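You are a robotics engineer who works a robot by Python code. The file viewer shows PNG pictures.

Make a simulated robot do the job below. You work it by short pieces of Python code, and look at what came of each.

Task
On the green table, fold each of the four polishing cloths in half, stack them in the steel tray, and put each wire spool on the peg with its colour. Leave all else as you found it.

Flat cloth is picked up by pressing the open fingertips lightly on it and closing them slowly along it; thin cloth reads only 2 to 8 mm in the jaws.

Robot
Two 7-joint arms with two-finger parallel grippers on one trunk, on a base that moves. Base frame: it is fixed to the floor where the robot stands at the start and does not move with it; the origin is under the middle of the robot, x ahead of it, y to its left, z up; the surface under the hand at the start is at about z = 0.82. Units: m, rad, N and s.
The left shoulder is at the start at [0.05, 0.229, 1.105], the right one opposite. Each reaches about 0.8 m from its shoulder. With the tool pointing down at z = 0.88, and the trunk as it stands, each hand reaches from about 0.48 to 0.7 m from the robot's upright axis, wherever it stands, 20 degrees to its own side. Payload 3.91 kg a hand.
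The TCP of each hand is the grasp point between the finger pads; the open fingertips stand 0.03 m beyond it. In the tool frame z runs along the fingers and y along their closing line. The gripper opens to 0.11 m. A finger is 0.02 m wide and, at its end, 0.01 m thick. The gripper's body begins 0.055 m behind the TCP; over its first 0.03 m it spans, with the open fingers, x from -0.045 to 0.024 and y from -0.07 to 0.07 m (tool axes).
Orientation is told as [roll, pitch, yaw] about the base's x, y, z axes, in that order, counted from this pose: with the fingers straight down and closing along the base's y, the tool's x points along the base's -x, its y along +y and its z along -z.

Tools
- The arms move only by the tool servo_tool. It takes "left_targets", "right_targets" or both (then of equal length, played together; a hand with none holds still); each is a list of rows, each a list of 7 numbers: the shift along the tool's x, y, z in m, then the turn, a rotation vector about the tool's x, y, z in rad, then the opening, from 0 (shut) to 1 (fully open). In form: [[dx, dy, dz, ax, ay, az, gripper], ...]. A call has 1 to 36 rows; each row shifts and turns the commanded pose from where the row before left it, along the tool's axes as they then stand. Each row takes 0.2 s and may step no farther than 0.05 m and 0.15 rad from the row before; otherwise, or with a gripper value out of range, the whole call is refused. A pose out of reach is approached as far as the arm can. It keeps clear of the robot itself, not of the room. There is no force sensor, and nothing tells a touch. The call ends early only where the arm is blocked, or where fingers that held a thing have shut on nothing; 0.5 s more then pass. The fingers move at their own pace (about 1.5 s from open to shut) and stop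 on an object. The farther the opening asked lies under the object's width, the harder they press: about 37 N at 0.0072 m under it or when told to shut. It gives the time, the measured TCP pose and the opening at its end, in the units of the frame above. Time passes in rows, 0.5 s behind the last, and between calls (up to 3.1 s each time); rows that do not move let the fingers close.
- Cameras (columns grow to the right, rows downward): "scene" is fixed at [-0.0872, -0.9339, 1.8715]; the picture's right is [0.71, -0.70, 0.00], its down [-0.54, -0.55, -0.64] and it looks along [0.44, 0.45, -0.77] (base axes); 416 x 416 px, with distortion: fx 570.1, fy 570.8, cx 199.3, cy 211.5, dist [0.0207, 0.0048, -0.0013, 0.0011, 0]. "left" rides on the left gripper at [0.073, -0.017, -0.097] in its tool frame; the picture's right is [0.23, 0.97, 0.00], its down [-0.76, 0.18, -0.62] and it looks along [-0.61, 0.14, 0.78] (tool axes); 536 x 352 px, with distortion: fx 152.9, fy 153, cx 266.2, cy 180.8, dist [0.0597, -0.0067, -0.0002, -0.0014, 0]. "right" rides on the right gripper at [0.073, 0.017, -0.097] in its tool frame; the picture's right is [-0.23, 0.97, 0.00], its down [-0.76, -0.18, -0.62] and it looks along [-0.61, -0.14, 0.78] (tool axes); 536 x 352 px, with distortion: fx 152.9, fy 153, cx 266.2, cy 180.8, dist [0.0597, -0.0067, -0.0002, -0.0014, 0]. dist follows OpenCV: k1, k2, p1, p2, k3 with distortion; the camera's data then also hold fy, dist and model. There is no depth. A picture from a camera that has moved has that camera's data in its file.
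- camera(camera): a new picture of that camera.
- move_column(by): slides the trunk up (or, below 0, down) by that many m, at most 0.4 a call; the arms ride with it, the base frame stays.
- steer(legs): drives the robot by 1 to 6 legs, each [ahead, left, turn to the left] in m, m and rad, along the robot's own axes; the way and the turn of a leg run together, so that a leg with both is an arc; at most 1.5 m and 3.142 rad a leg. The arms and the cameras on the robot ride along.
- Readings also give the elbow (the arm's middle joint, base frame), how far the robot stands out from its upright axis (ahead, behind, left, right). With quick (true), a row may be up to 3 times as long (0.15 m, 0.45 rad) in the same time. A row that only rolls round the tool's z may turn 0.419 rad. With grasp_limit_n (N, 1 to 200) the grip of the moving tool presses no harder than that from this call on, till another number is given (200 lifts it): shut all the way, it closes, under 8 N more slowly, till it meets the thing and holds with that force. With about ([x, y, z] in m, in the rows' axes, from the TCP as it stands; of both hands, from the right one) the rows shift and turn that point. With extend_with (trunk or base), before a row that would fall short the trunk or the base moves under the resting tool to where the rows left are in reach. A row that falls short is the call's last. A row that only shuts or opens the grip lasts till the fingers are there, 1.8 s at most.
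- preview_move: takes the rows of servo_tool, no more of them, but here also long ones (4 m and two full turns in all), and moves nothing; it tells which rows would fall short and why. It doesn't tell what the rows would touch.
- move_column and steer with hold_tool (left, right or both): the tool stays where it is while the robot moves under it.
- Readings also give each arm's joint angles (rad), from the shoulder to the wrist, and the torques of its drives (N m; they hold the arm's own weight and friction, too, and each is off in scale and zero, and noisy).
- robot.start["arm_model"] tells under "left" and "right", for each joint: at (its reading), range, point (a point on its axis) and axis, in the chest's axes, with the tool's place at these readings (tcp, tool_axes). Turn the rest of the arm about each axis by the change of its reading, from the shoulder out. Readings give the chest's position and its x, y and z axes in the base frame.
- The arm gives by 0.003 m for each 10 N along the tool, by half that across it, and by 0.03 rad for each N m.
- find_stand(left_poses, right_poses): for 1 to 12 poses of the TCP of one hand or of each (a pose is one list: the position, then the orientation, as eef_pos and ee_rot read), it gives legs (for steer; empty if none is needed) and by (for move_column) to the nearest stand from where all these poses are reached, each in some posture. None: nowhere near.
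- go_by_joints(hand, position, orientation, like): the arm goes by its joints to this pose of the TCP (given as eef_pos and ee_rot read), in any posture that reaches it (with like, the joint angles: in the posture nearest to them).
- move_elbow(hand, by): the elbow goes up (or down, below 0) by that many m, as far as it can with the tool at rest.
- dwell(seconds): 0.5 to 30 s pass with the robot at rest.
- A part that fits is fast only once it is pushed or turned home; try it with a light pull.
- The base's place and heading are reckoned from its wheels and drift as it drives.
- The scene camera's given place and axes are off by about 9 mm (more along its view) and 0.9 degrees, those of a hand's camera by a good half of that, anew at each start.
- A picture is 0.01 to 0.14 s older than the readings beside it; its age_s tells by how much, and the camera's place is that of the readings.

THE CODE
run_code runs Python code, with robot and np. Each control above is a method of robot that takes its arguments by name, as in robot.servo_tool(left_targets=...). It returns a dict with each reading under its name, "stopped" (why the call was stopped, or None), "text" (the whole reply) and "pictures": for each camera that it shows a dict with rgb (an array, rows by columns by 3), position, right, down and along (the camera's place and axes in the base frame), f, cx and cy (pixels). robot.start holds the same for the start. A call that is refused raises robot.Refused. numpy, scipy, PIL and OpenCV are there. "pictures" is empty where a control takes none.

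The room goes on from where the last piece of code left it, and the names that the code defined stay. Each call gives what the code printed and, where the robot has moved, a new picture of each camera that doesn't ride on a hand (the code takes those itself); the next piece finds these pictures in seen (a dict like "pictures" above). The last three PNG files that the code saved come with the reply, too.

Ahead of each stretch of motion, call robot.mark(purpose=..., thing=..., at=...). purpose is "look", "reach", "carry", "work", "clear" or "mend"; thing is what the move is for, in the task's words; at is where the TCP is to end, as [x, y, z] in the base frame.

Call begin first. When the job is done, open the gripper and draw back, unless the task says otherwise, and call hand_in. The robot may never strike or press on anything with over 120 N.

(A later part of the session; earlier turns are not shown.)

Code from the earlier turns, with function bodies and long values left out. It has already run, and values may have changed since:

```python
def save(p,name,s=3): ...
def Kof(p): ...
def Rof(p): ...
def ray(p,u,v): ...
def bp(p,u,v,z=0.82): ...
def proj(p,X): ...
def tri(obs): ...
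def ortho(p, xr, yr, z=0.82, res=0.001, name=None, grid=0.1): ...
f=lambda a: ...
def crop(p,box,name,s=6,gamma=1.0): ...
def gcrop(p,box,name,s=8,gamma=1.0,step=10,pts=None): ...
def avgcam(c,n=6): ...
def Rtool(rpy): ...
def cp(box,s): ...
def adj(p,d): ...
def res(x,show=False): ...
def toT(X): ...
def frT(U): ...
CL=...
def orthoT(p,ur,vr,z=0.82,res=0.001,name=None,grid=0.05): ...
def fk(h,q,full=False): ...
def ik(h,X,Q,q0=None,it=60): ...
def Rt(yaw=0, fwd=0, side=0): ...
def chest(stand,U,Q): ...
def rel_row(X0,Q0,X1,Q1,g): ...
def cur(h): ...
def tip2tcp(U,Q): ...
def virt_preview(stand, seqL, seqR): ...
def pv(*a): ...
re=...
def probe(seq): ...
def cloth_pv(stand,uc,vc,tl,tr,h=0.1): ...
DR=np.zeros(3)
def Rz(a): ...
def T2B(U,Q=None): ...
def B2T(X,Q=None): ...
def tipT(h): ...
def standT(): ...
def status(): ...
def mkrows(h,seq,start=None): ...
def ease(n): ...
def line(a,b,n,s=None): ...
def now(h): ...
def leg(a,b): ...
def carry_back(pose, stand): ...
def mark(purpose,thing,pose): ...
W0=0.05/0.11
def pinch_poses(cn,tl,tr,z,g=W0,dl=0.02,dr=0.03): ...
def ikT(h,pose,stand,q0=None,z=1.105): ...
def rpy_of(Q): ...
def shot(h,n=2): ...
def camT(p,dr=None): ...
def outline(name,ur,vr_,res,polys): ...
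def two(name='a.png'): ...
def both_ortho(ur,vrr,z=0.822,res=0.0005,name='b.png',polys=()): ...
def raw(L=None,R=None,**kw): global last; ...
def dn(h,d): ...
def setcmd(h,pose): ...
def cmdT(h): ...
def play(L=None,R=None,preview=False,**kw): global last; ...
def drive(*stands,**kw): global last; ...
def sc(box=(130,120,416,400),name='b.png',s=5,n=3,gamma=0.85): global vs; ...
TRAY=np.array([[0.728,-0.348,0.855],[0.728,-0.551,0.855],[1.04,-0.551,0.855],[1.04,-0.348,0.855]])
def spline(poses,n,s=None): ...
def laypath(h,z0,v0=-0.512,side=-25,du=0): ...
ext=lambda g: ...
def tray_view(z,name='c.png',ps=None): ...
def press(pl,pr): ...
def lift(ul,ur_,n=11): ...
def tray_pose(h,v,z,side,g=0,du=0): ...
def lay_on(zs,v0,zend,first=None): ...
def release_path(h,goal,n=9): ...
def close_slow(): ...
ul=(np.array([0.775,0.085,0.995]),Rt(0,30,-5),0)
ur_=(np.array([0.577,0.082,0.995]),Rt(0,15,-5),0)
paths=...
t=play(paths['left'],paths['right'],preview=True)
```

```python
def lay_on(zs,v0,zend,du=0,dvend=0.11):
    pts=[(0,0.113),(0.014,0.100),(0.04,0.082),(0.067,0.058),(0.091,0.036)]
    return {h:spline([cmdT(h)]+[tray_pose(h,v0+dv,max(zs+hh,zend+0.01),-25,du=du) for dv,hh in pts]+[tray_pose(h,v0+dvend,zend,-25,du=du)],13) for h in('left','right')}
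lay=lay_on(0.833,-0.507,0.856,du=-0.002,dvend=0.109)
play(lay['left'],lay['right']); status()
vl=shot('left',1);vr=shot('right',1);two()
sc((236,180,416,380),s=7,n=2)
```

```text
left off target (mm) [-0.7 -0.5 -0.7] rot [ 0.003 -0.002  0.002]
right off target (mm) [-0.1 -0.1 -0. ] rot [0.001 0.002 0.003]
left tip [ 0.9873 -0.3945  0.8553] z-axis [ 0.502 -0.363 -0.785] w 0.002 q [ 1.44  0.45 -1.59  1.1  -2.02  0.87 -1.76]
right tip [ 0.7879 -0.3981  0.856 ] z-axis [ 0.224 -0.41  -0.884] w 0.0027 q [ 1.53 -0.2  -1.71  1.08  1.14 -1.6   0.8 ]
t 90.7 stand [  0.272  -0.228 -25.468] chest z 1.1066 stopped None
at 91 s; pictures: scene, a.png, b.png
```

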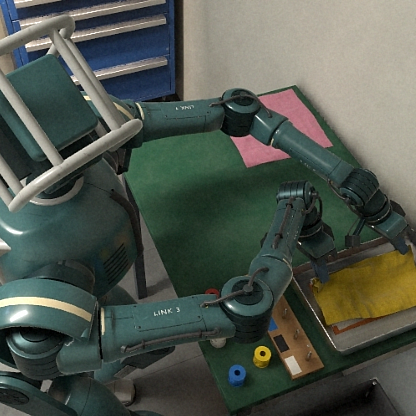

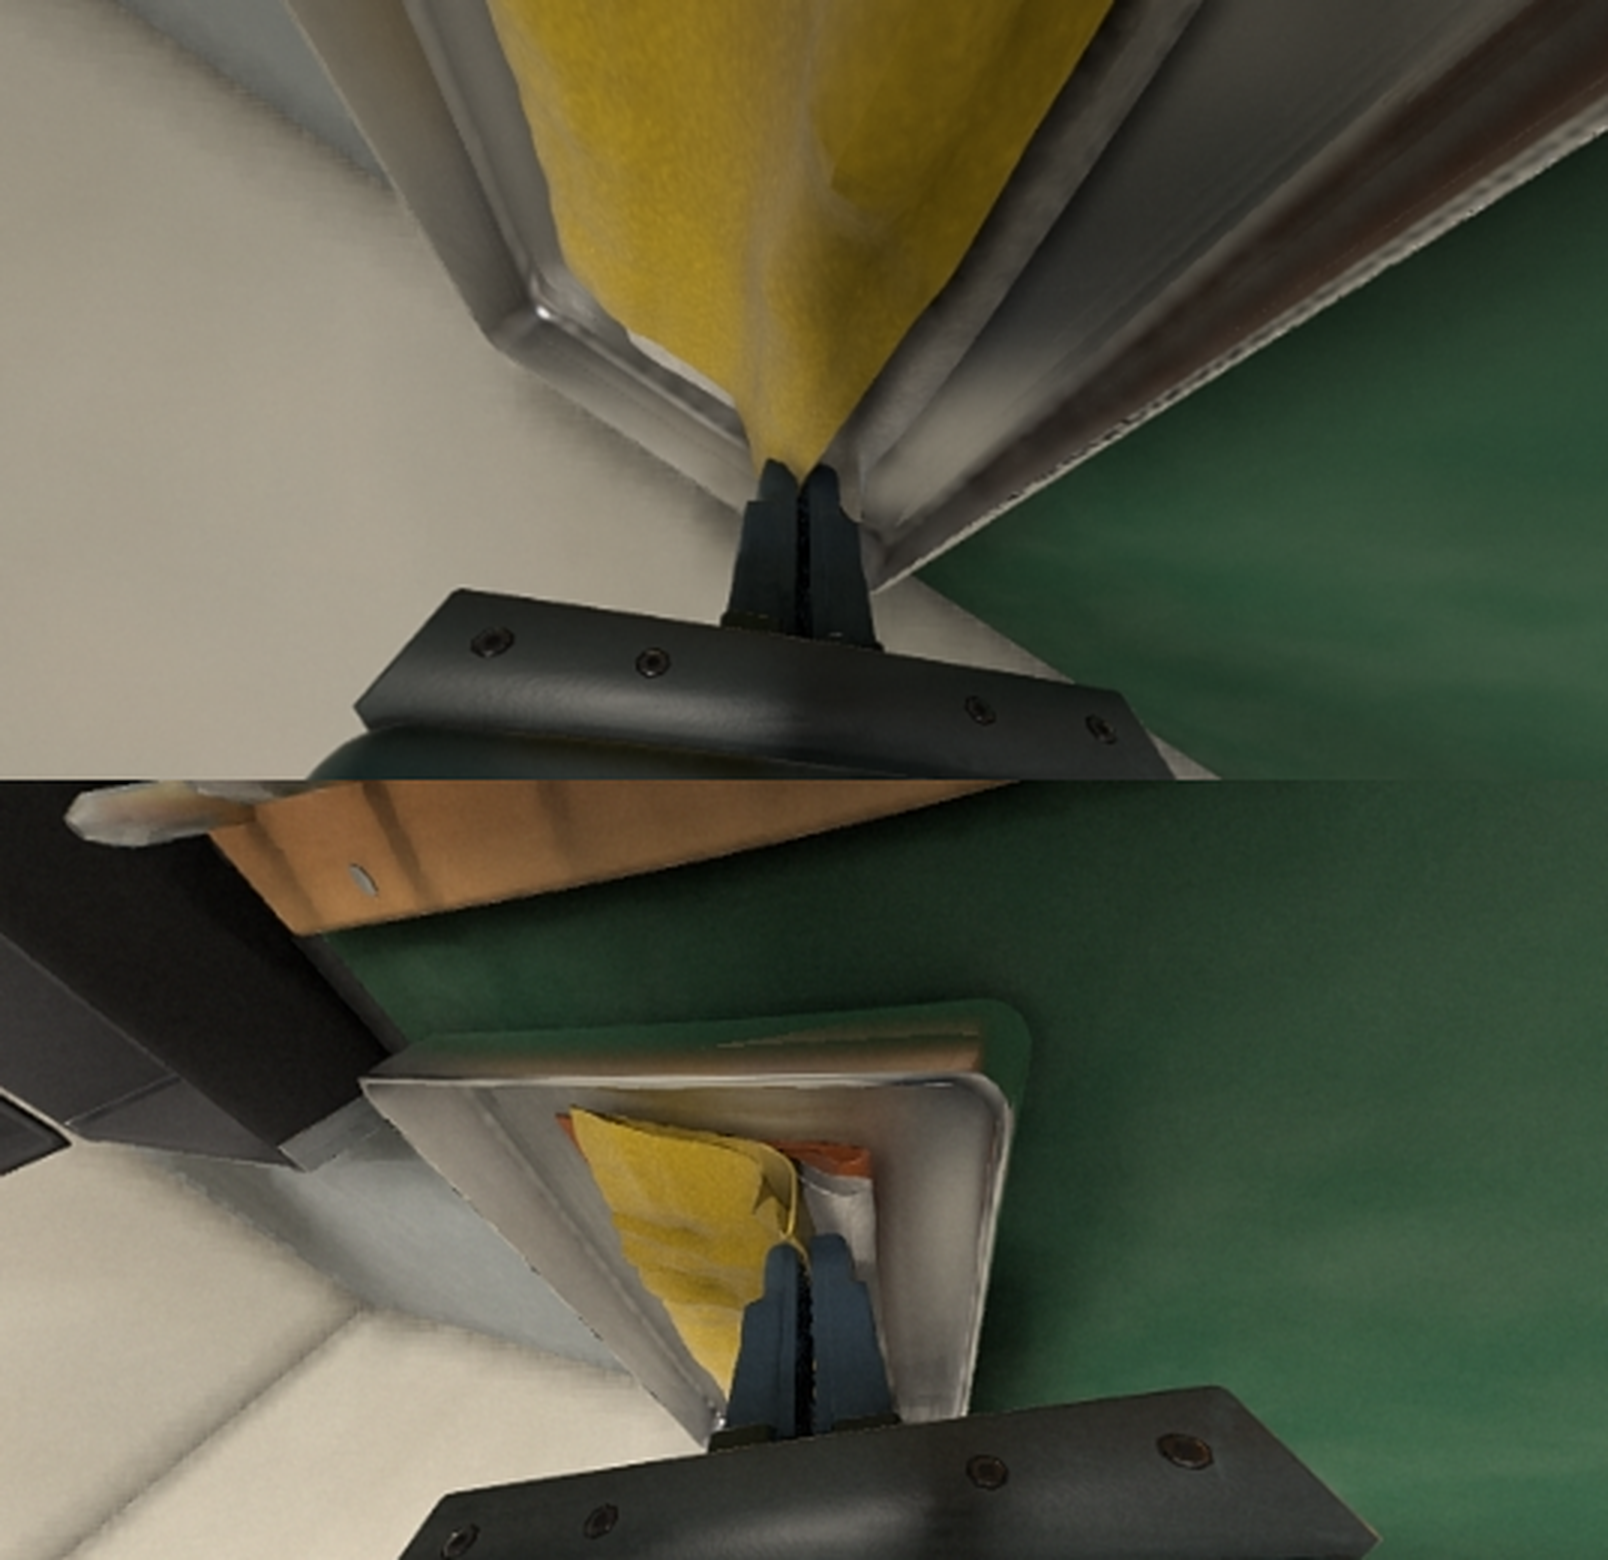

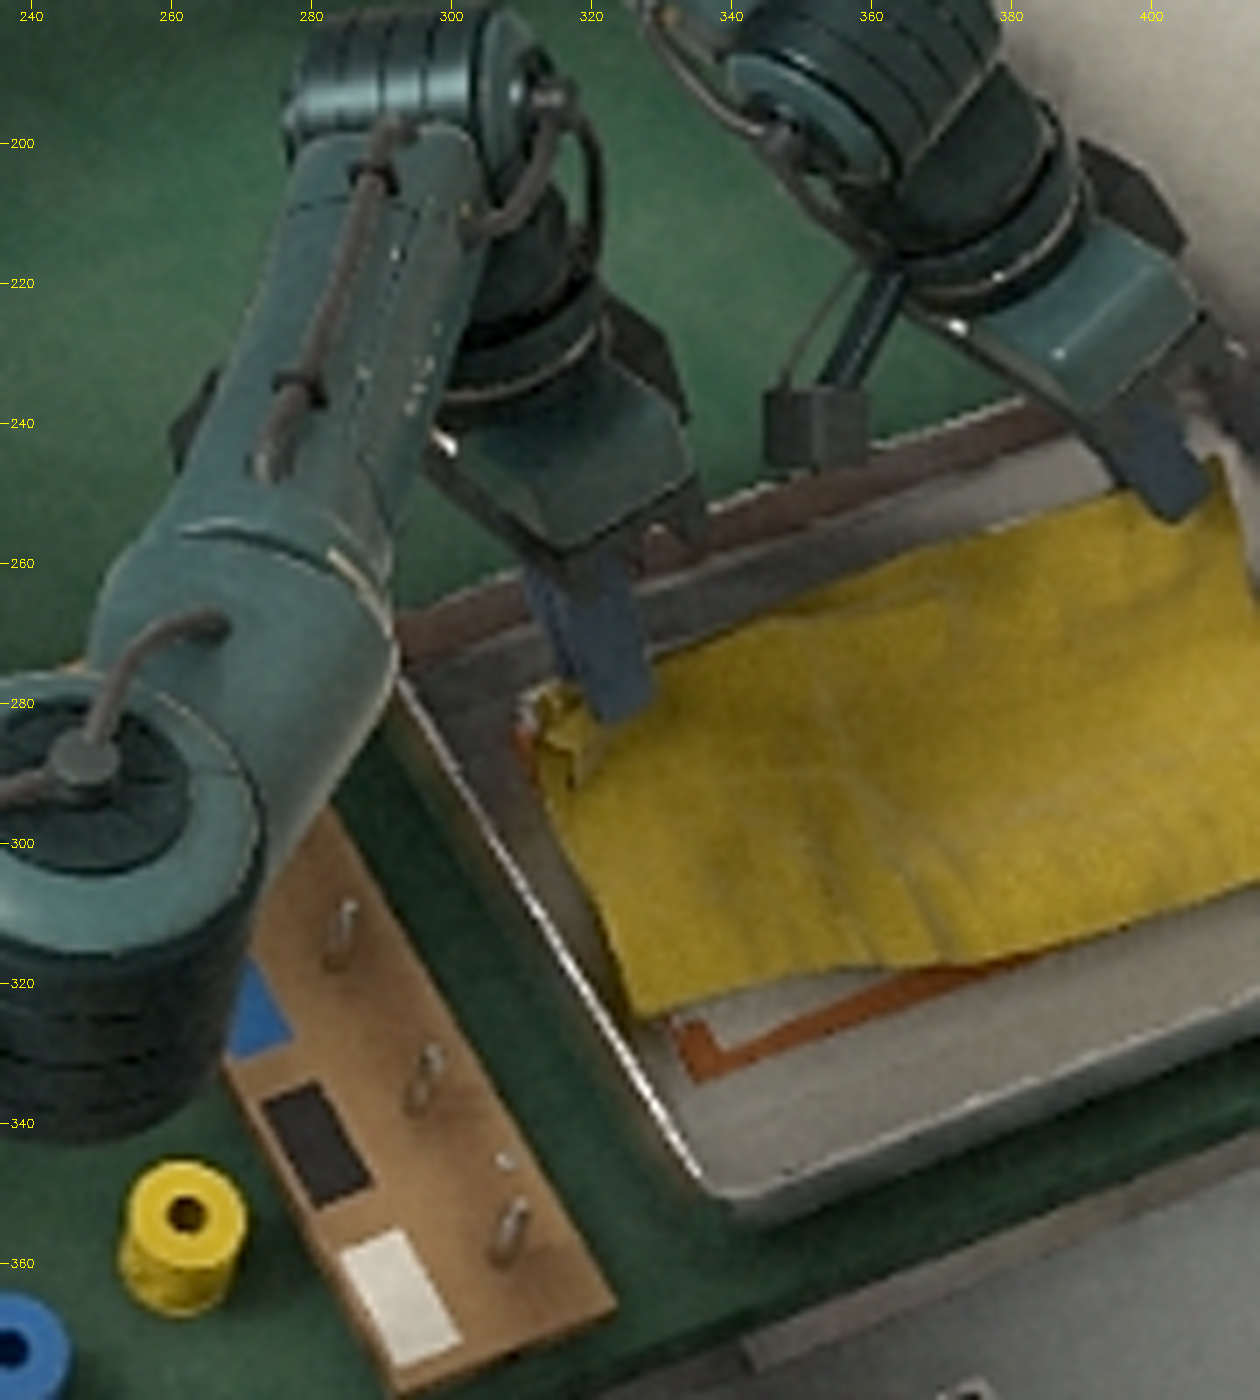

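```python
def ok_pink(stand,tl,tr):
    hl,hr=pinch_poses('pink',tl,tr,0.925,dl=0.02,dr=0.036)
    gl,gr=carry_back(hl,stand),carry_back(hr,stand)
    t=play(release_path('left',gl)+ext(gl)[:7],release_path('right',gr)+ext(gr)[:7],preview=True)
    if t.startswith('every'): return 'ok'
    return ' '.join('%s:%s %s'%(a[0],b[:12],c) for a,b,c in re.findall(r'(left|right) hand would fall short: row [^(]*\(row \d+: ([^;]*); short by ([\d.]+)',t))
for ur,vr_,hd in[(0.19,0.12,-20),(0.19,0.12,-22),(0.20,0.10,-18),(0.20,0.10,-20),(0.21,0.08,-16),(0.21,0.08,-18),(0.185,0.16,-24),(0.185,0.16,-26),(0.185,0.2,-28),(0.185,0.2,-30)]:
    print(ur,vr_,hd,[ok_pink((ur,vr_,hd),tl,tr) for tl,tr in[(40,40),(36,36),(40,30)]])
```

```text
0.19 0.12 -20 ['ok', 'l:the arm is s 0.004 r:joint 2 at i 0.02', 'l:the arm woul 0.013 r:joint 2 at i 0.016']
0.19 0.12 -22 ['r:joint 2 at i 0.019', 'l:the arm is s 0.02 r:joint 2 at i 0.011', 'r:joint 2 at i 0.009']
0.2 0.1 -18 ['ok', 'l:the arm is s 0.021', 'r:joint 2 at i 0.007']
0.2 0.1 -20 ['ok', 'r:joint 2 at i 0.023', 'r:joint 2 at i 0.023']
0.21 0.08 -16 ['ok', 'ok', 'r:joint 2 at i 0.035']
0.21 0.08 -18 ['ok', 'r:joint 2 at i 0.028', 'r:joint 2 at i 0.015']
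0.185 0.16 -24 ['l:the arm is s 0.032', 'l:the arm is s 0.008 r:joint 2 at i 0.018', 'l:the arm is s 0.032 r:joint 2 at i 0.023']
0.185 0.16 -26 ['r:joint 2 at i 0.023', 'l:the arm is s 0.035 r:joint 2 at i 0.016', 'r:joint 2 at i 0.014']
0.185 0.2 -28 ['l:the arm is s 0.034', 'l:the arm is s 0.009 r:joint 2 at i 0.023', 'l:the arm is s 0.034 r:joint 2 at i 0.026']
0.185 0.2 -30 ['r:joint 2 at i 0.035', 'l:the arm is s 0.012 r:joint 2 at i 0.018', 'r:joint 2 at i 0.016']
at 91 s; pictures: scene
```

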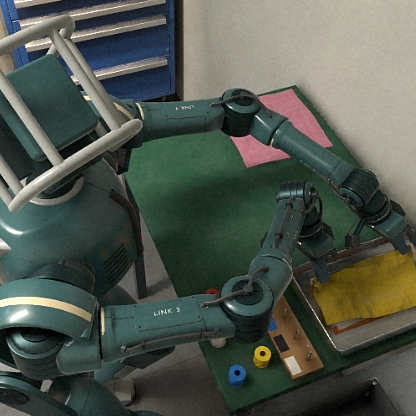

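```python
for ur,vr_ in[(0.22,0.06),(0.235,0.03),(0.255,0.0),(0.28,-0.04)]:
  for hd in(-14,-10,-6,-2):
    print(ur,vr_,hd,'leg %.3f'%np.hypot(0.512-ur,0.2-vr_),[ok_pink((ur,vr_,hd),tl,tr) for tl,tr in[(38,38),(33,33),(30,36)]])
```

```text
0.22 0.06 -14 leg 0.324 ['ok', 'ok', 'l:the arm woul 0.019 r:the arm woul 0.022']
0.22 0.06 -10 leg 0.324 ['ok', 'l:the arm is s 0.007 r:the arm woul 0.022', 'l:the arm is s 0.014']
0.22 0.06 -6 leg 0.324 ['l:the arm is s 0.009', 'l:the arm is s 0.003', 'l:the arm is s 0.01']
0.22 0.06 -2 leg 0.324 ['l:the arm is s 0.028 r:the arm woul 0.007', 'l:the arm is s 0.018', 'l:the arm is s 0.026']
0.235 0.03 -14 leg 0.325 ['ok', 'r:joint 2 at i 0.004', 'r:joint 2 at i 0.02']
0.235 0.03 -10 leg 0.325 ['ok', 'ok', 'ok']
0.235 0.03 -6 leg 0.325 ['ok', 'l:the arm woul 0.028 r:the arm woul 0.013', 'l:the arm woul 0.01 r:the arm woul 0.013']
0.235 0.03 -2 leg 0.325 ['l:the arm woul 0.005 r:the arm woul 0.009', 'l:the arm is s 0.02 r:the arm woul 0.019', 'l:the arm is s 0.006 r:the arm woul 0.029']
0.255 0.0 -14 leg 0.326 ['r:joint 2 at i 0.015', 'r:joint 2 at i 0.022', 'r:joint 2 at i 0.019']
0.255 0.0 -10 leg 0.326 ['ok', 'ok', 'ok']
0.255 0.0 -6 leg 0.326 ['ok', 'ok', 'ok']
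0.255 0.0 -2 leg 0.326 ['ok', 'ok', 'l:the arm woul 0.005 r:the arm woul 0.013']
0.28 -0.04 -14 leg 0.334 ['r:joint 2 at i 0.025', 'r:joint 2 at i 0.034', 'r:joint 2 at i 0.028']
0.28 -0.04 -10 leg 0.334 ['r:joint 2 at i 0.019', 'r:joint 2 at i 0.005', 'r:joint 2 at i 0.021']
0.28 -0.04 -6 leg 0.334 ['ok', 'ok', 'ok']
0.28 -0.04 -2 leg 0.334 ['ok', 'ok', 'ok']
at 91 s; pictures: scene
```

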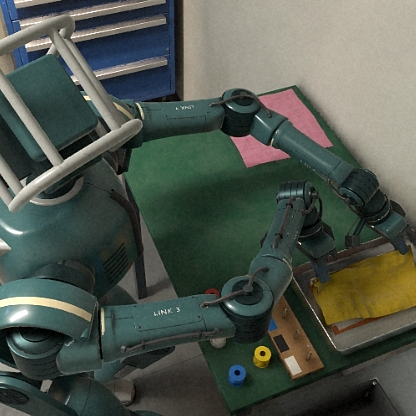

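```python
for ur,vr_ in[(0.28,-0.04),(0.295,-0.055),(0.31,-0.07)]:
  for hd in(-6,-3,0,3):
    print(ur,vr_,hd,'leg %.3f'%np.hypot(0.512-ur,0.2-vr_),[ok_pink((ur,vr_,hd),tl,tr) for tl,tr in[(32,32),(30,28),(28,24)]])
```

```text
0.28 -0.04 -6 leg 0.334 ['ok', 'r:joint 2 at i 0.035', 'r:joint 2 at i 0.011']
0.28 -0.04 -3 leg 0.334 ['ok', 'ok', 'ok']
0.28 -0.04 0 leg 0.334 ['ok', 'ok', 'r:the arm woul 0.006']
0.28 -0.04 3 leg 0.334 ['ok', 'l:the arm woul 0.004 r:the arm woul 0.017', 'l:the arm woul 0.012 r:the arm woul 0.013']
0.295 -0.055 -6 leg 0.335 ['r:joint 2 at i 0.007', 'r:joint 2 at i 0.014', 'r:joint 2 at i 0.019']
0.295 -0.055 -3 leg 0.335 ['ok', 'ok', 'ok']
0.295 -0.055 0 leg 0.335 ['ok', 'ok', 'ok']
0.295 -0.055 3 leg 0.335 ['ok', 'ok', 'r:the arm woul 0.02']
0.31 -0.07 -6 leg 0.337 ['r:joint 2 at i 0.021', 'r:joint 2 at i 0.006', 'r:joint 2 at i 0.014']
0.31 -0.07 -3 leg 0.337 ['ok', 'r:joint 2 at i 0.012', 'r:joint 2 at i 0.007']
0.31 -0.07 0 leg 0.337 ['ok', 'ok', 'ok']
0.31 -0.07 3 leg 0.337 ['ok', 'ok', 'ok']
at 91 s; pictures: scene
```

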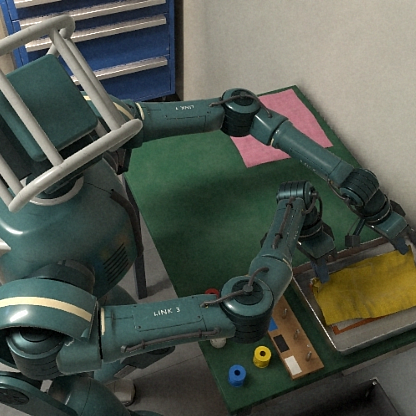

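```python
SP=(0.297,-0.057,-1)
hl,hr=pinch_poses('pink',31,29,0.925,dl=0.02,dr=0.036)
gl,gr=carry_back(hl,SP),carry_back(hr,SP)
Ls,Rs=release_path('left',gl,8),release_path('right',gr,8)
t=play(Ls+ext(gl),Rs+ext(gr),preview=True); print(t, gl[0],gr[0])
if t.startswith('every'):
    mark('clear','yellow polishing cloth',gr)
    play(Ls,Rs); status()
    vl=shot('left',1);vr=shot('right',2);two()
    sc((236,180,416,380),s=7); tray_view(0.838)
```

```text
every row is in reach [ 0.99785365 -0.38201259  0.925     ] [ 0.82273041 -0.29604999  0.925     ]
Traceback (most recent call last):
  File "code48", line 9, in <module>
    play(Ls,Rs); status()
    ~~~~^^^^^^^
  File "code25", line 13, in play
    last=robot.servo_tool(**a,**kw)
Refused: row 9 steps farther than a row can; nothing moved
at 91 s; pictures: scene
```

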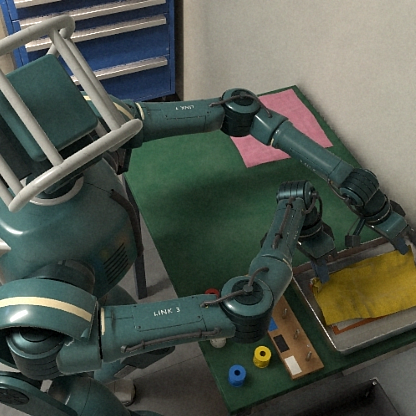

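```python
def release_path2(h,goal,n=7):
    U,Q,g=cmdT(h); w=0.024/0.11
    s=[(U+[0,0,0.0015],Q,0.014/0.11),(U+[0,0,0.003],Q,w),(U+[0,0,0.004],Q,w)]
    a=s[-1]; mid=(a[0]+[-0.005,0.014,0.038],Q,w+0.03)
    return s+line(a,mid,3,s=np.array([0.22,0.58,1]))+line(mid,goal,n,s=np.sin(np.arange(1,n+1)/n*np.pi/2)*0.4+0.6*np.arange(1,n+1)/n)
Ls,Rs=release_path2('left',gl),release_path2('right',gr)
t=play(Ls+ext(gl),Rs+ext(gr),preview=True); print(t)
if t.startswith('every'):
    mark('clear','yellow polishing cloth',gr)
    play(Ls,Rs); status()
    vl=shot('left',1);vr=shot('right',2);two()
    sc((236,180,416,380),s=7); tray_view(0.838)
```

```text
every row is in reach
left off target (mm) [-0.1  0.3  0.4] rot [0.005 0.002 0.001]
right off target (mm) [ 0.2  0.2 -0.1] rot [ 0.003  0.001 -0.001]
left tip [ 0.9977 -0.3817  0.9254] z-axis [ 0.461 -0.222 -0.859] w 0.051 q [ 1.62  0.36 -1.63  0.94 -1.82  1.12 -2.5 ]
right tip [ 0.8229 -0.2959  0.9249] z-axis [ 0.434 -0.212 -0.876] w 0.0507 q [ 1.59 -0.32 -1.54  1.03  1.08 -1.5   1.38]
t 93.9 stand [  0.272  -0.228 -25.468] chest z 1.1023 stopped None
at 94 s; pictures: scene, a.png, b.png, c.png
```

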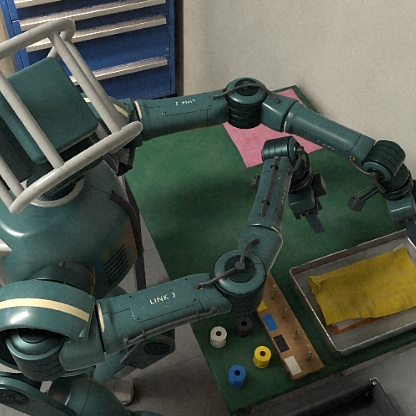

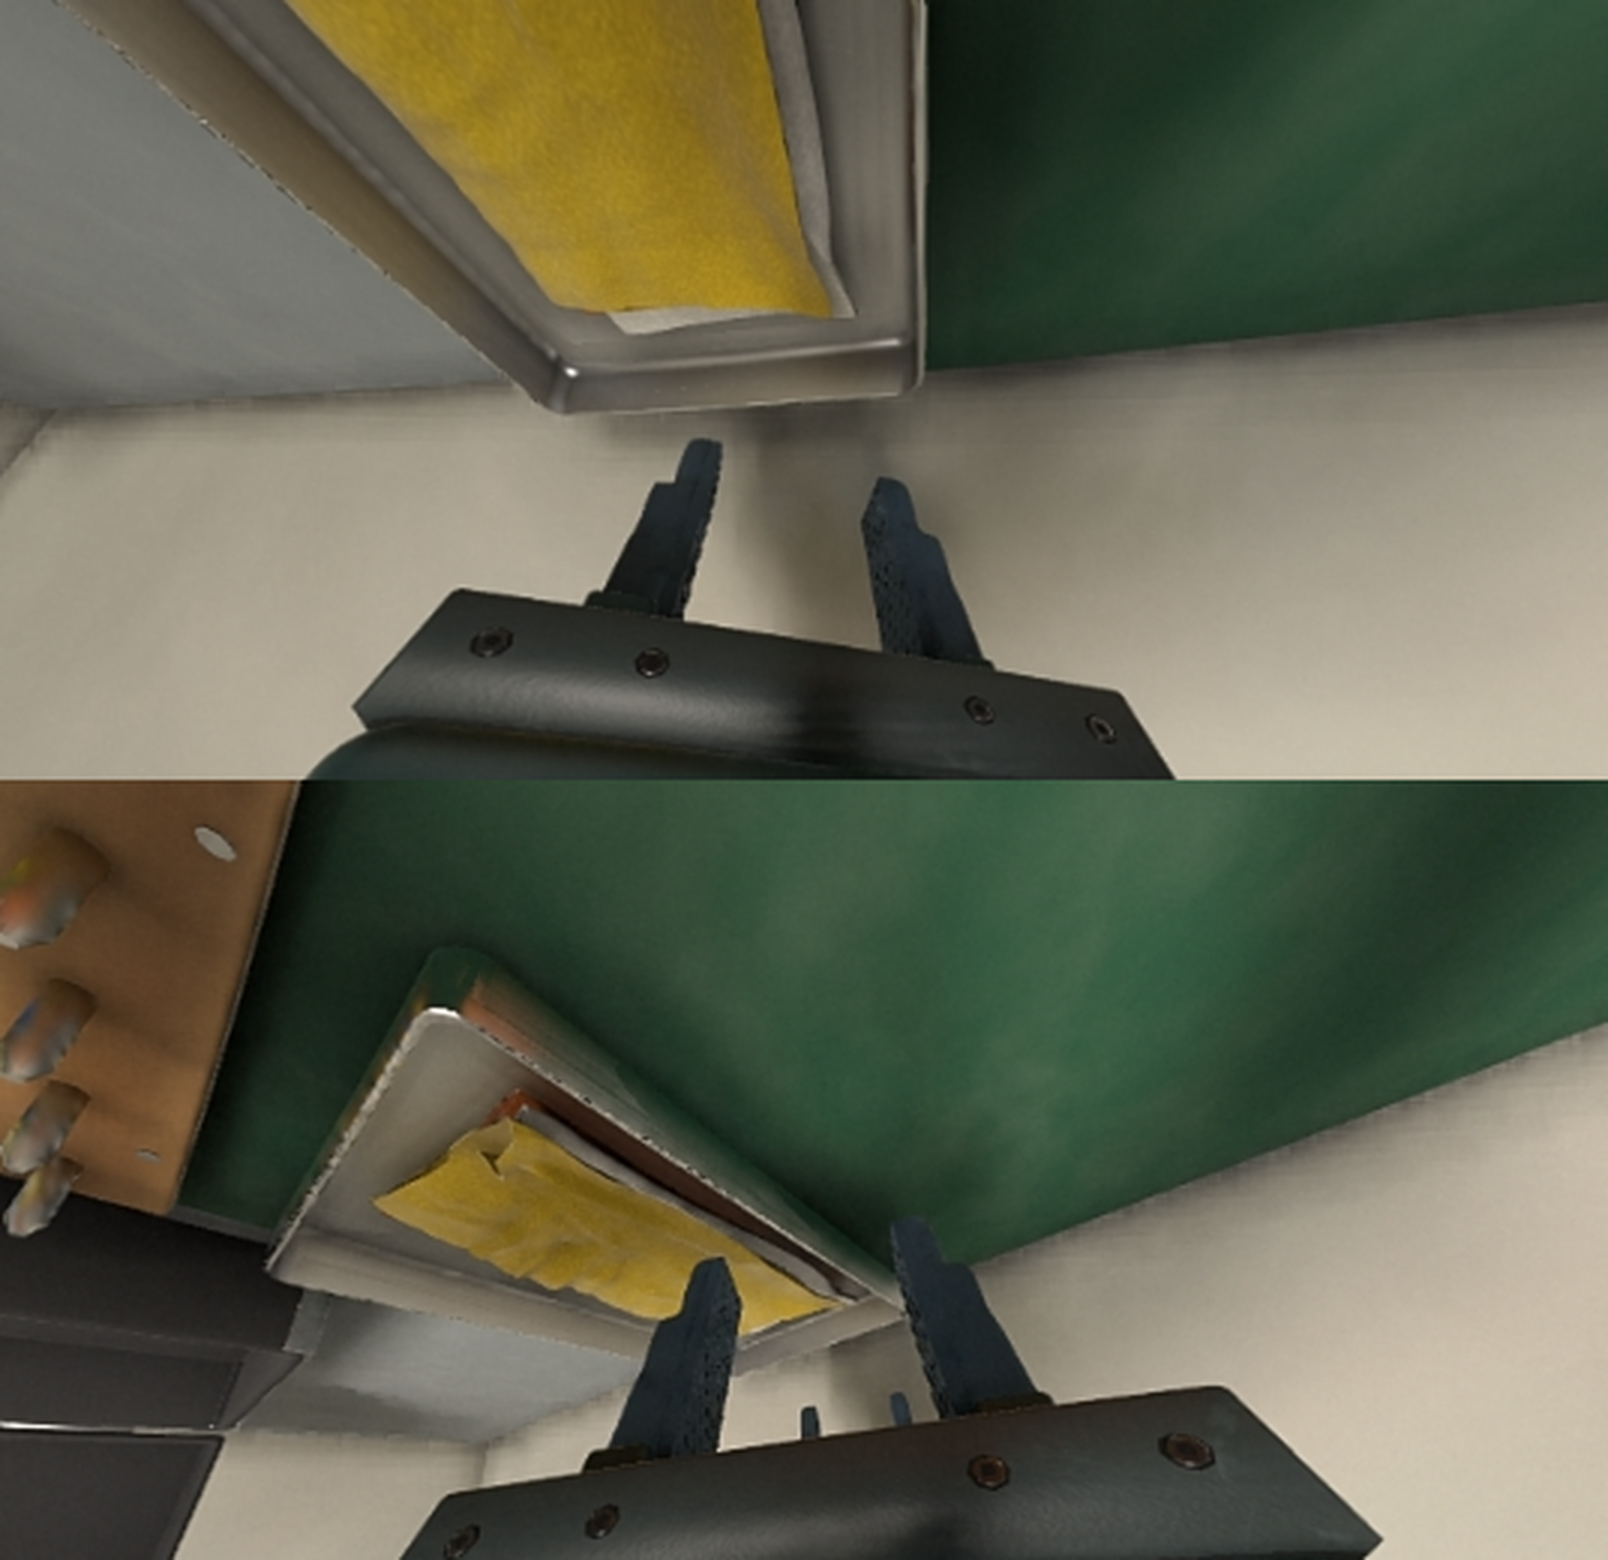

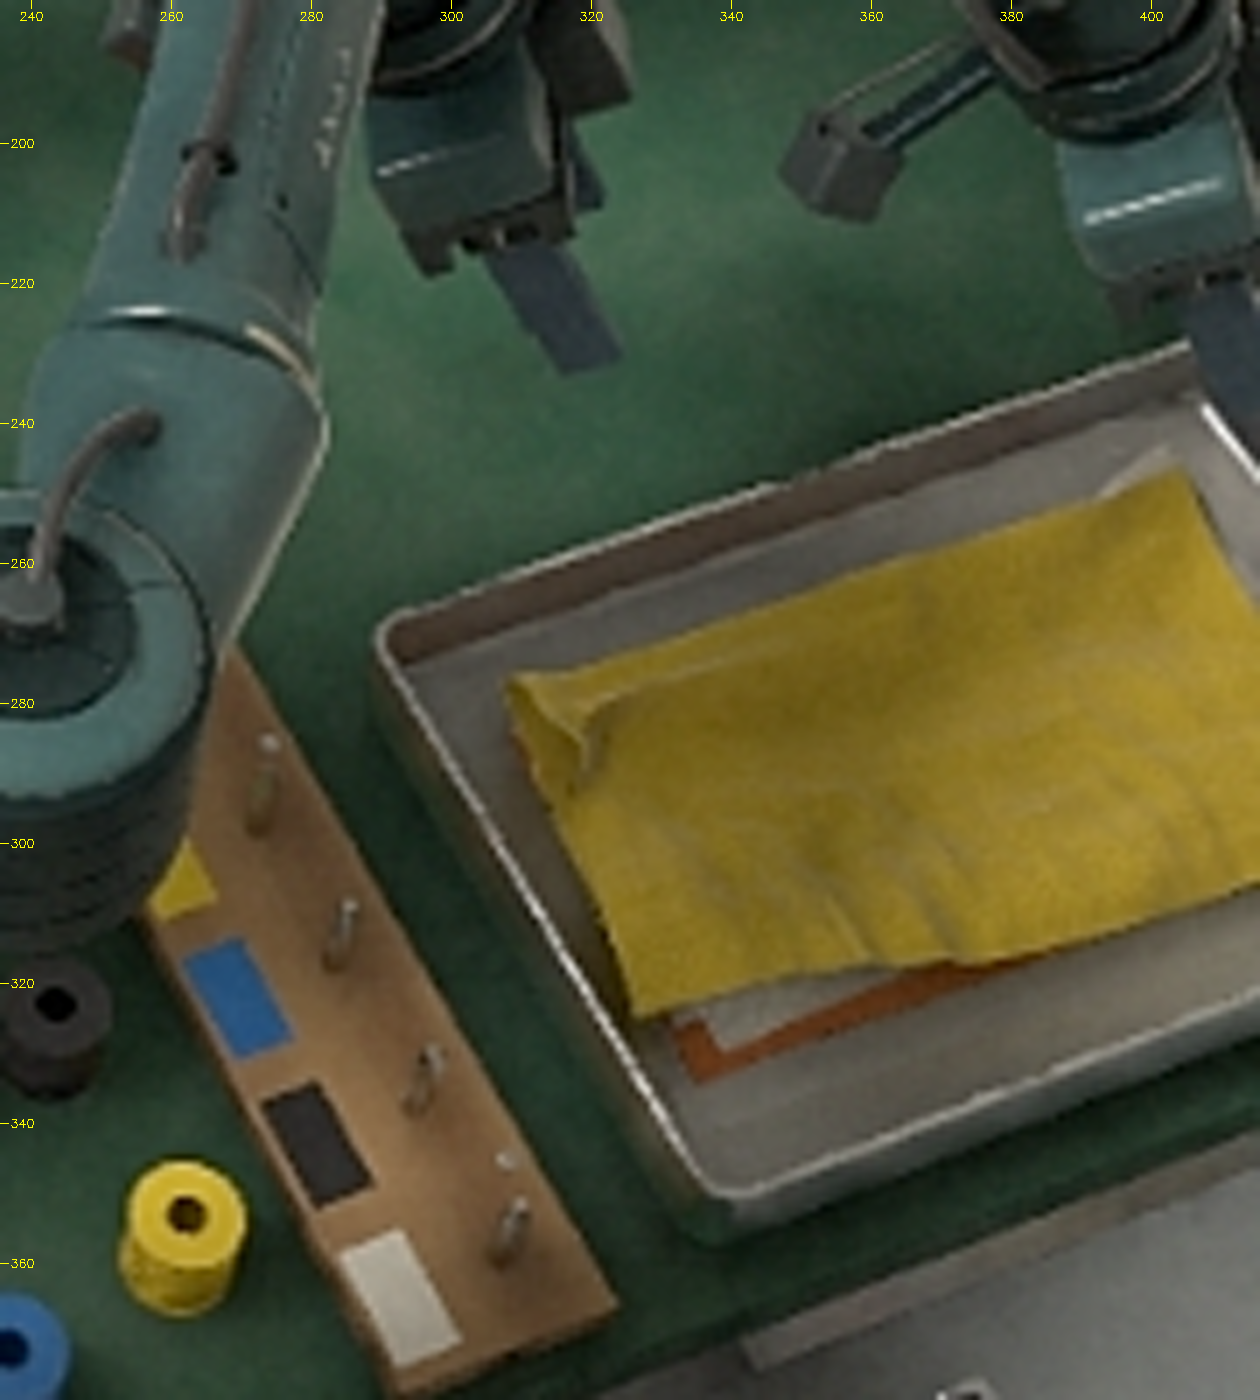

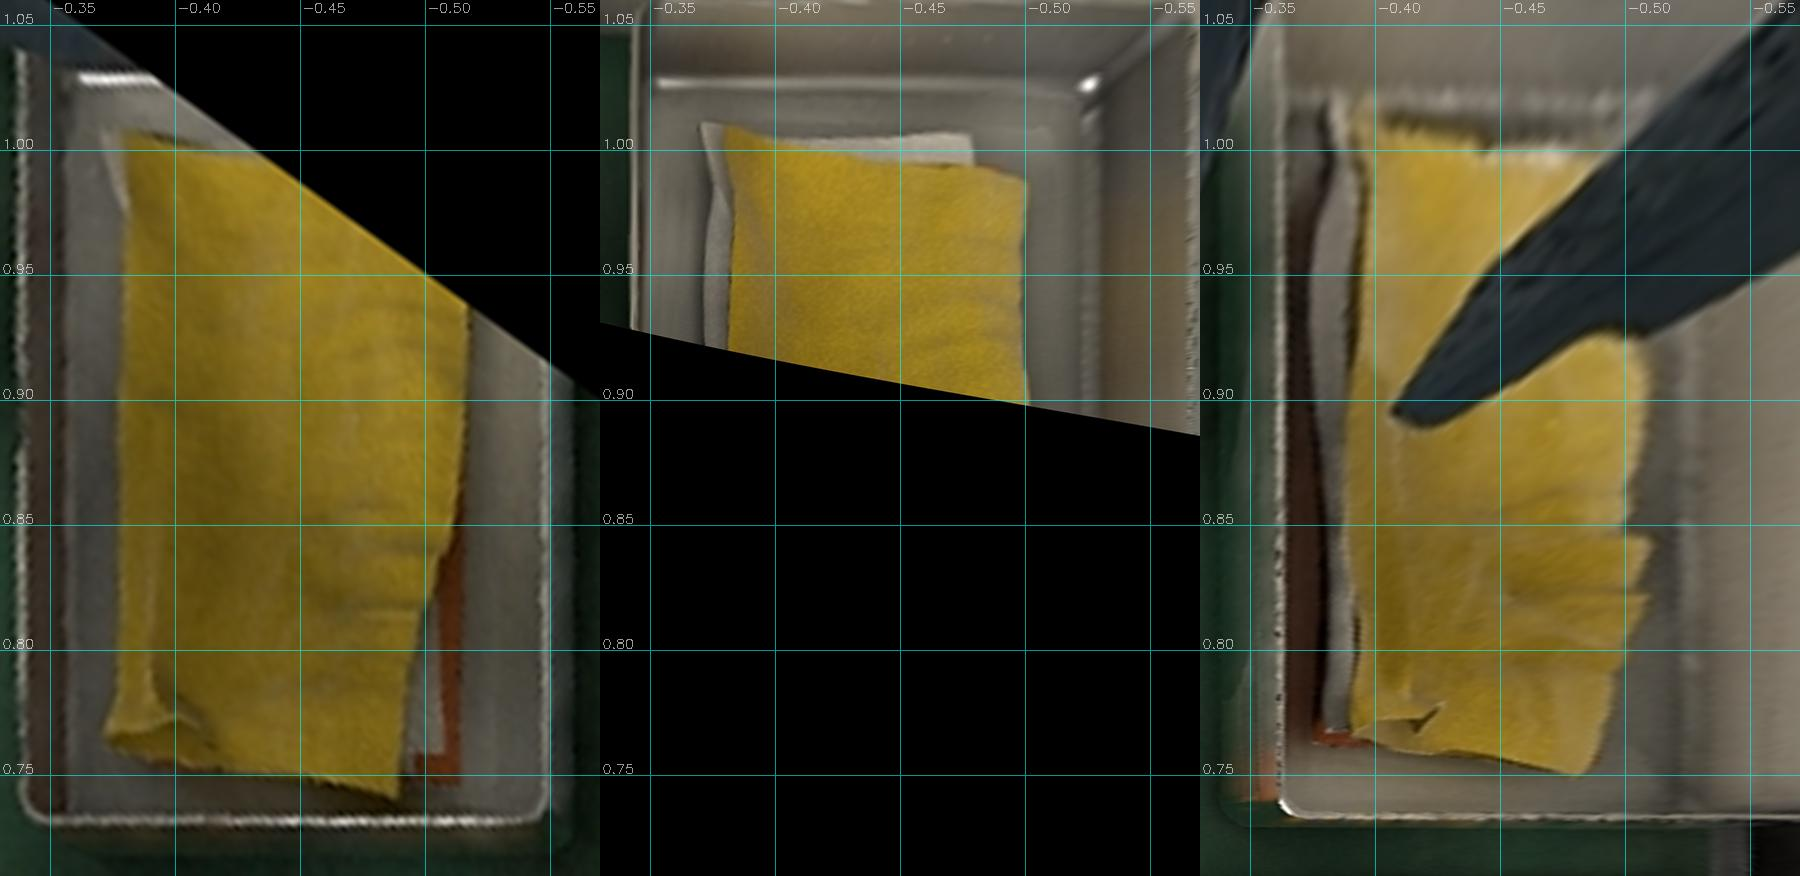

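```python
mark('reach','pink polishing cloth',hr)
drive(SP); status()
vl=shot('left');vr=shot('right')
both_ortho((0.75,1.1),(-0.08,0.30),polys=CL.values())
```

```text
left tip [1.0228 0.1057 0.9253] z-axis [ 0.513 -0.014 -0.858] w 0.051 q [ 1.62  0.36 -1.63  0.94 -1.82  1.12 -2.5 ]
right tip [0.8279 0.1118 0.9249] z-axis [ 0.483 -0.016 -0.876] w 0.0507 q [ 1.59 -0.32 -1.54  1.04  1.08 -1.5   1.38]
t 96.5 stand [ 0.294 -0.051 -1.461] chest z 1.1023 stopped None
at 96 s; pictures: scene, b.png
```

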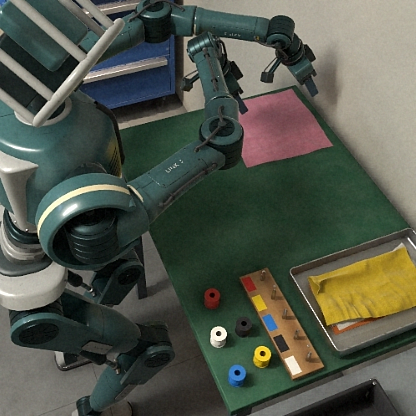

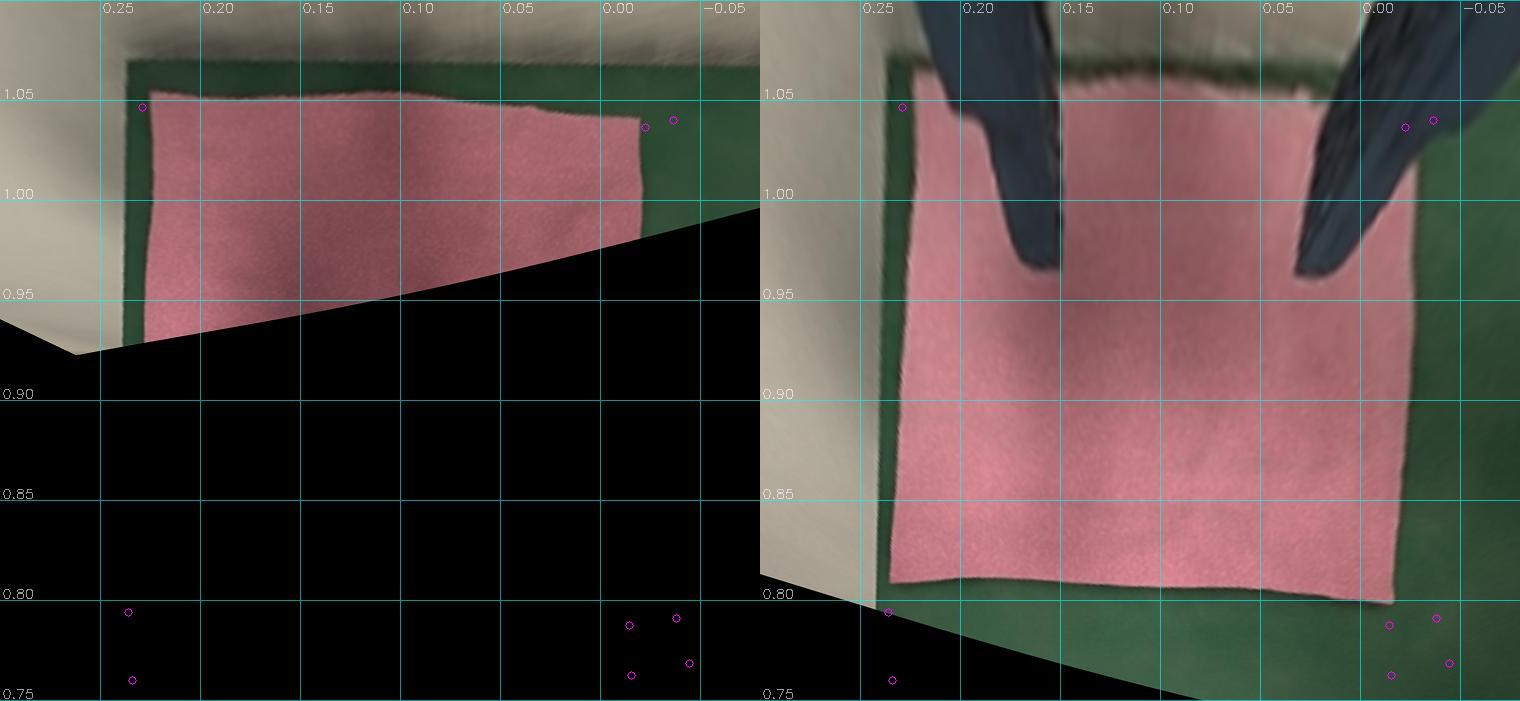

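```python
pl=(np.array([1.033,0.1025,0.8203]),Rt(-2.5,31),W0); pr=(np.array([0.841,0.108,0.824]),Rt(-2.5,29),W0)
t=play(line(cmdT('left'),pl,6),line(cmdT('right'),pr,6),preview=True); print(t)
if t.startswith('every'):
    mark('reach','pink polishing cloth',pr)
    press(pl,pr); status()
    vl=shot('left',1);vr=shot('right',1);two()
    both_ortho((0.75,1.1),(-0.08,0.30),polys=CL.values())
```

```text
every row is in reach
left off target (mm) [-0.4 -0.3  3.8] rot [ 0.001 -0.005  0.002]
right off target (mm) [-0.5  1.   3.5] rot [-0.    -0.011  0.   ]
shoulder torque (18.06, 19.02) (14.34, 14.1)
left tip [1.0326 0.1022 0.8241] z-axis [ 0.519 -0.02  -0.855] w 0.0483 q [ 1.45  0.29 -1.67  0.79 -1.87  0.93 -2.52]
right tip [0.8405 0.109  0.8275] z-axis [ 0.494 -0.021 -0.869] w 0.0507 q [ 1.41 -0.34 -1.66  0.94  0.96 -1.34  1.4 ]
t 99.0 stand [ 0.294 -0.051 -1.461] chest z 1.1025 stopped None
at 99 s; pictures: scene, a.png, b.png
```

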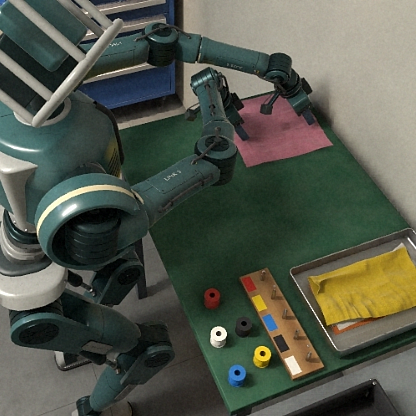

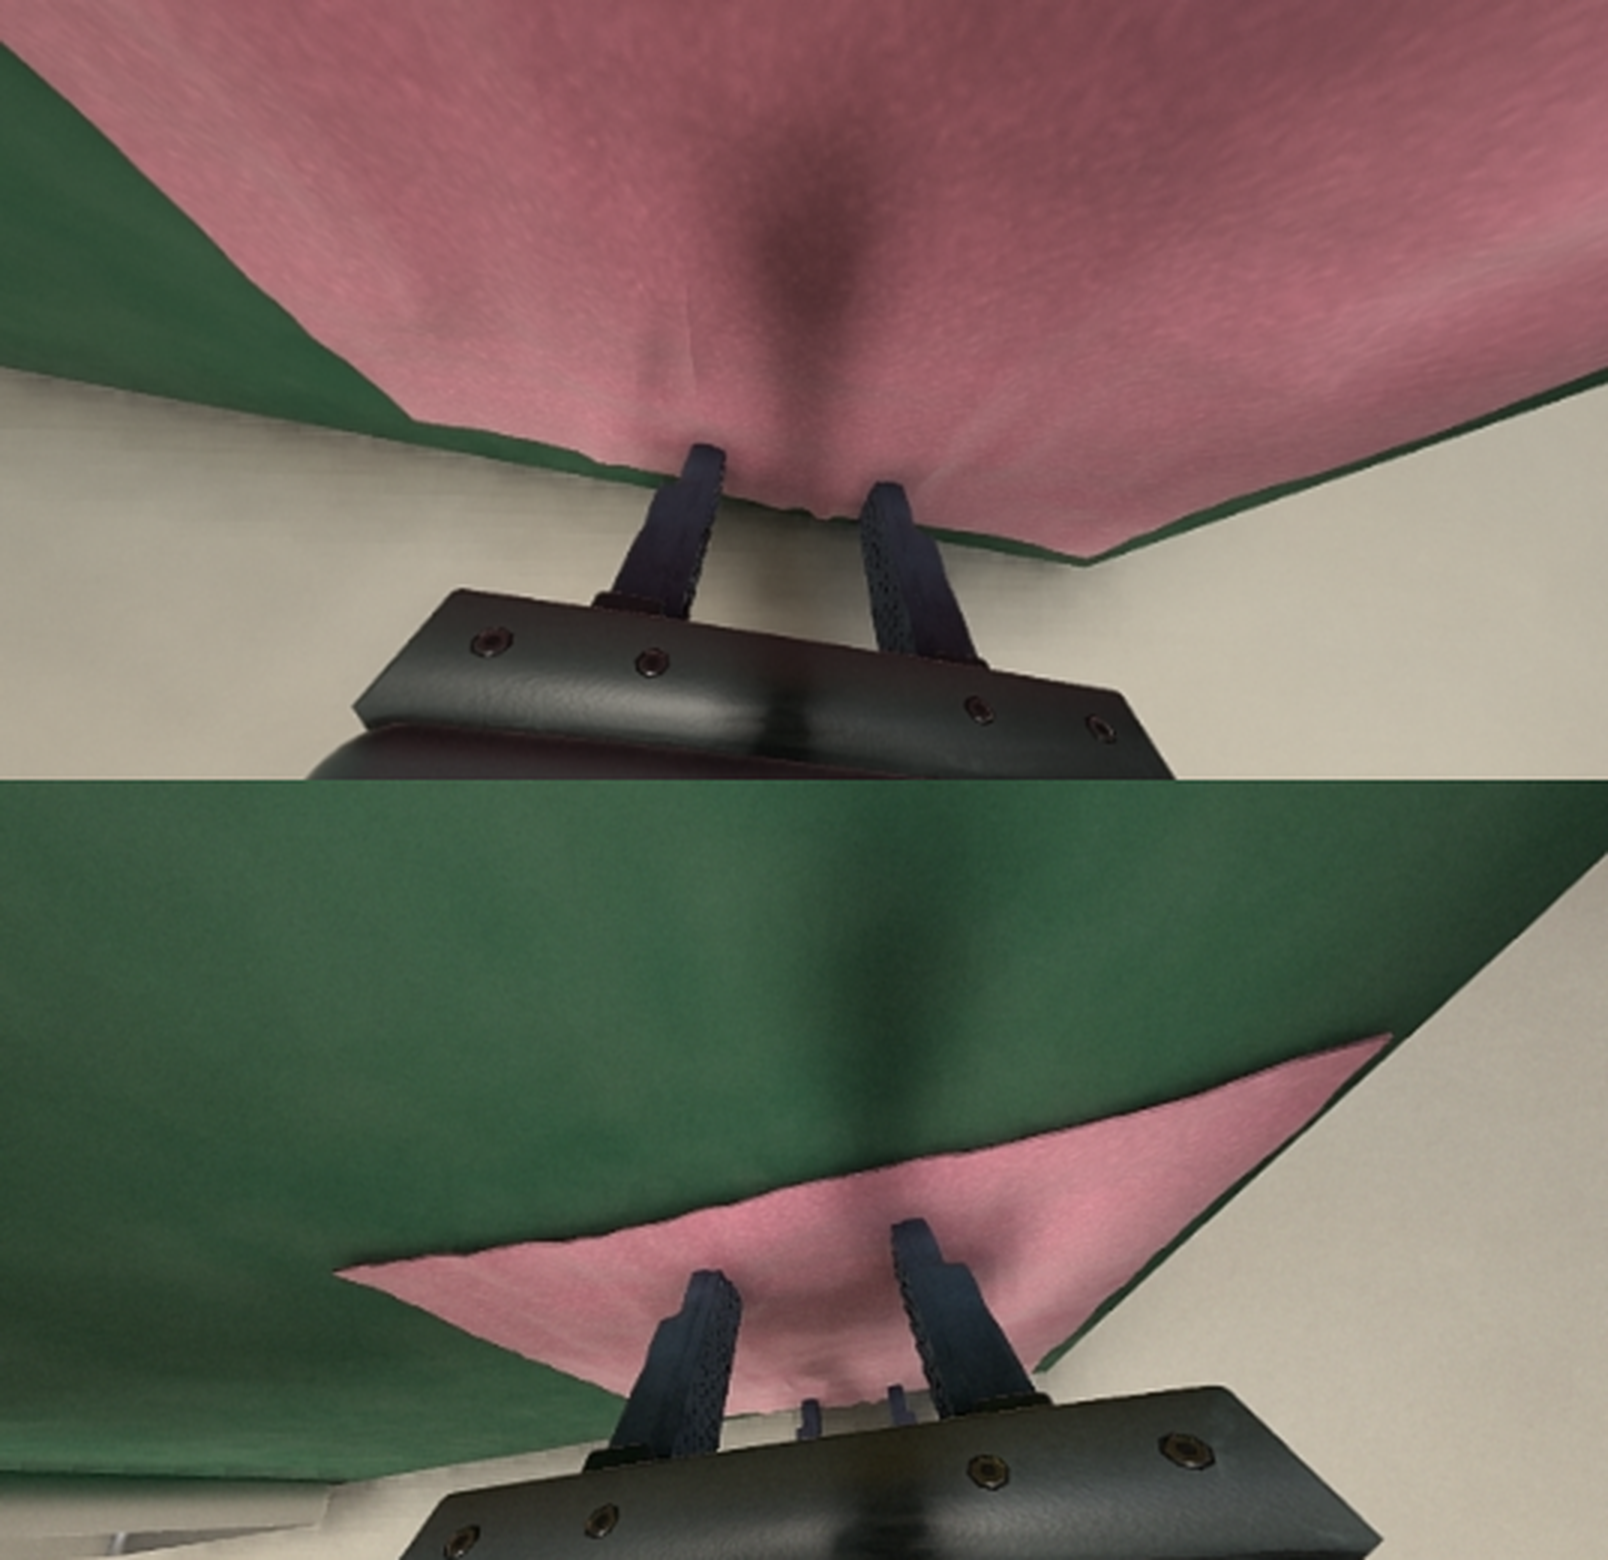

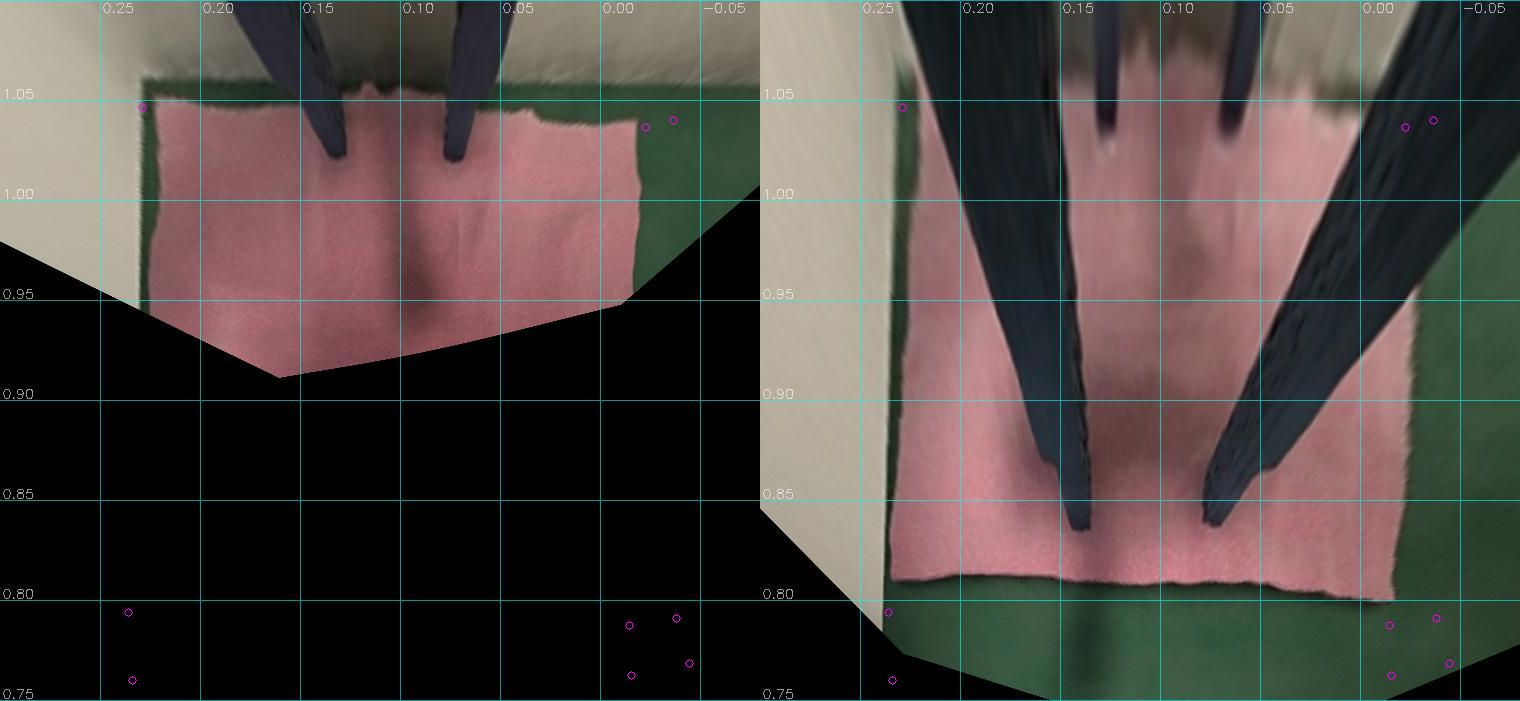

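```python
mark('work','pink polishing cloth',pr)
ws=[0.045,0.040,0.035,0.030]
raw([[0,0,0,0,0,0,w/0.11] for w in ws],[[0,0,0,0,0,0,w/0.11] for w in ws]); status()
vl=shot('left',1);vr=shot('right',1);two()
both_ortho((0.75,1.1),(-0.08,0.30),polys=CL.values())
```

```text
left tip [1.0329 0.1022 0.8242] z-axis [ 0.521 -0.02  -0.854] w 0.0296 q [ 1.45  0.29 -1.67  0.79 -1.87  0.92 -2.52]
right tip [0.8413 0.1079 0.8275] z-axis [ 0.489 -0.021 -0.872] w 0.0292 q [ 1.41 -0.34 -1.66  0.93  0.97 -1.34  1.4 ]
t 100.8 stand [ 0.294 -0.051 -1.461] chest z 1.1024 stopped None
at 101 s; pictures: scene, a.png, b.png
```

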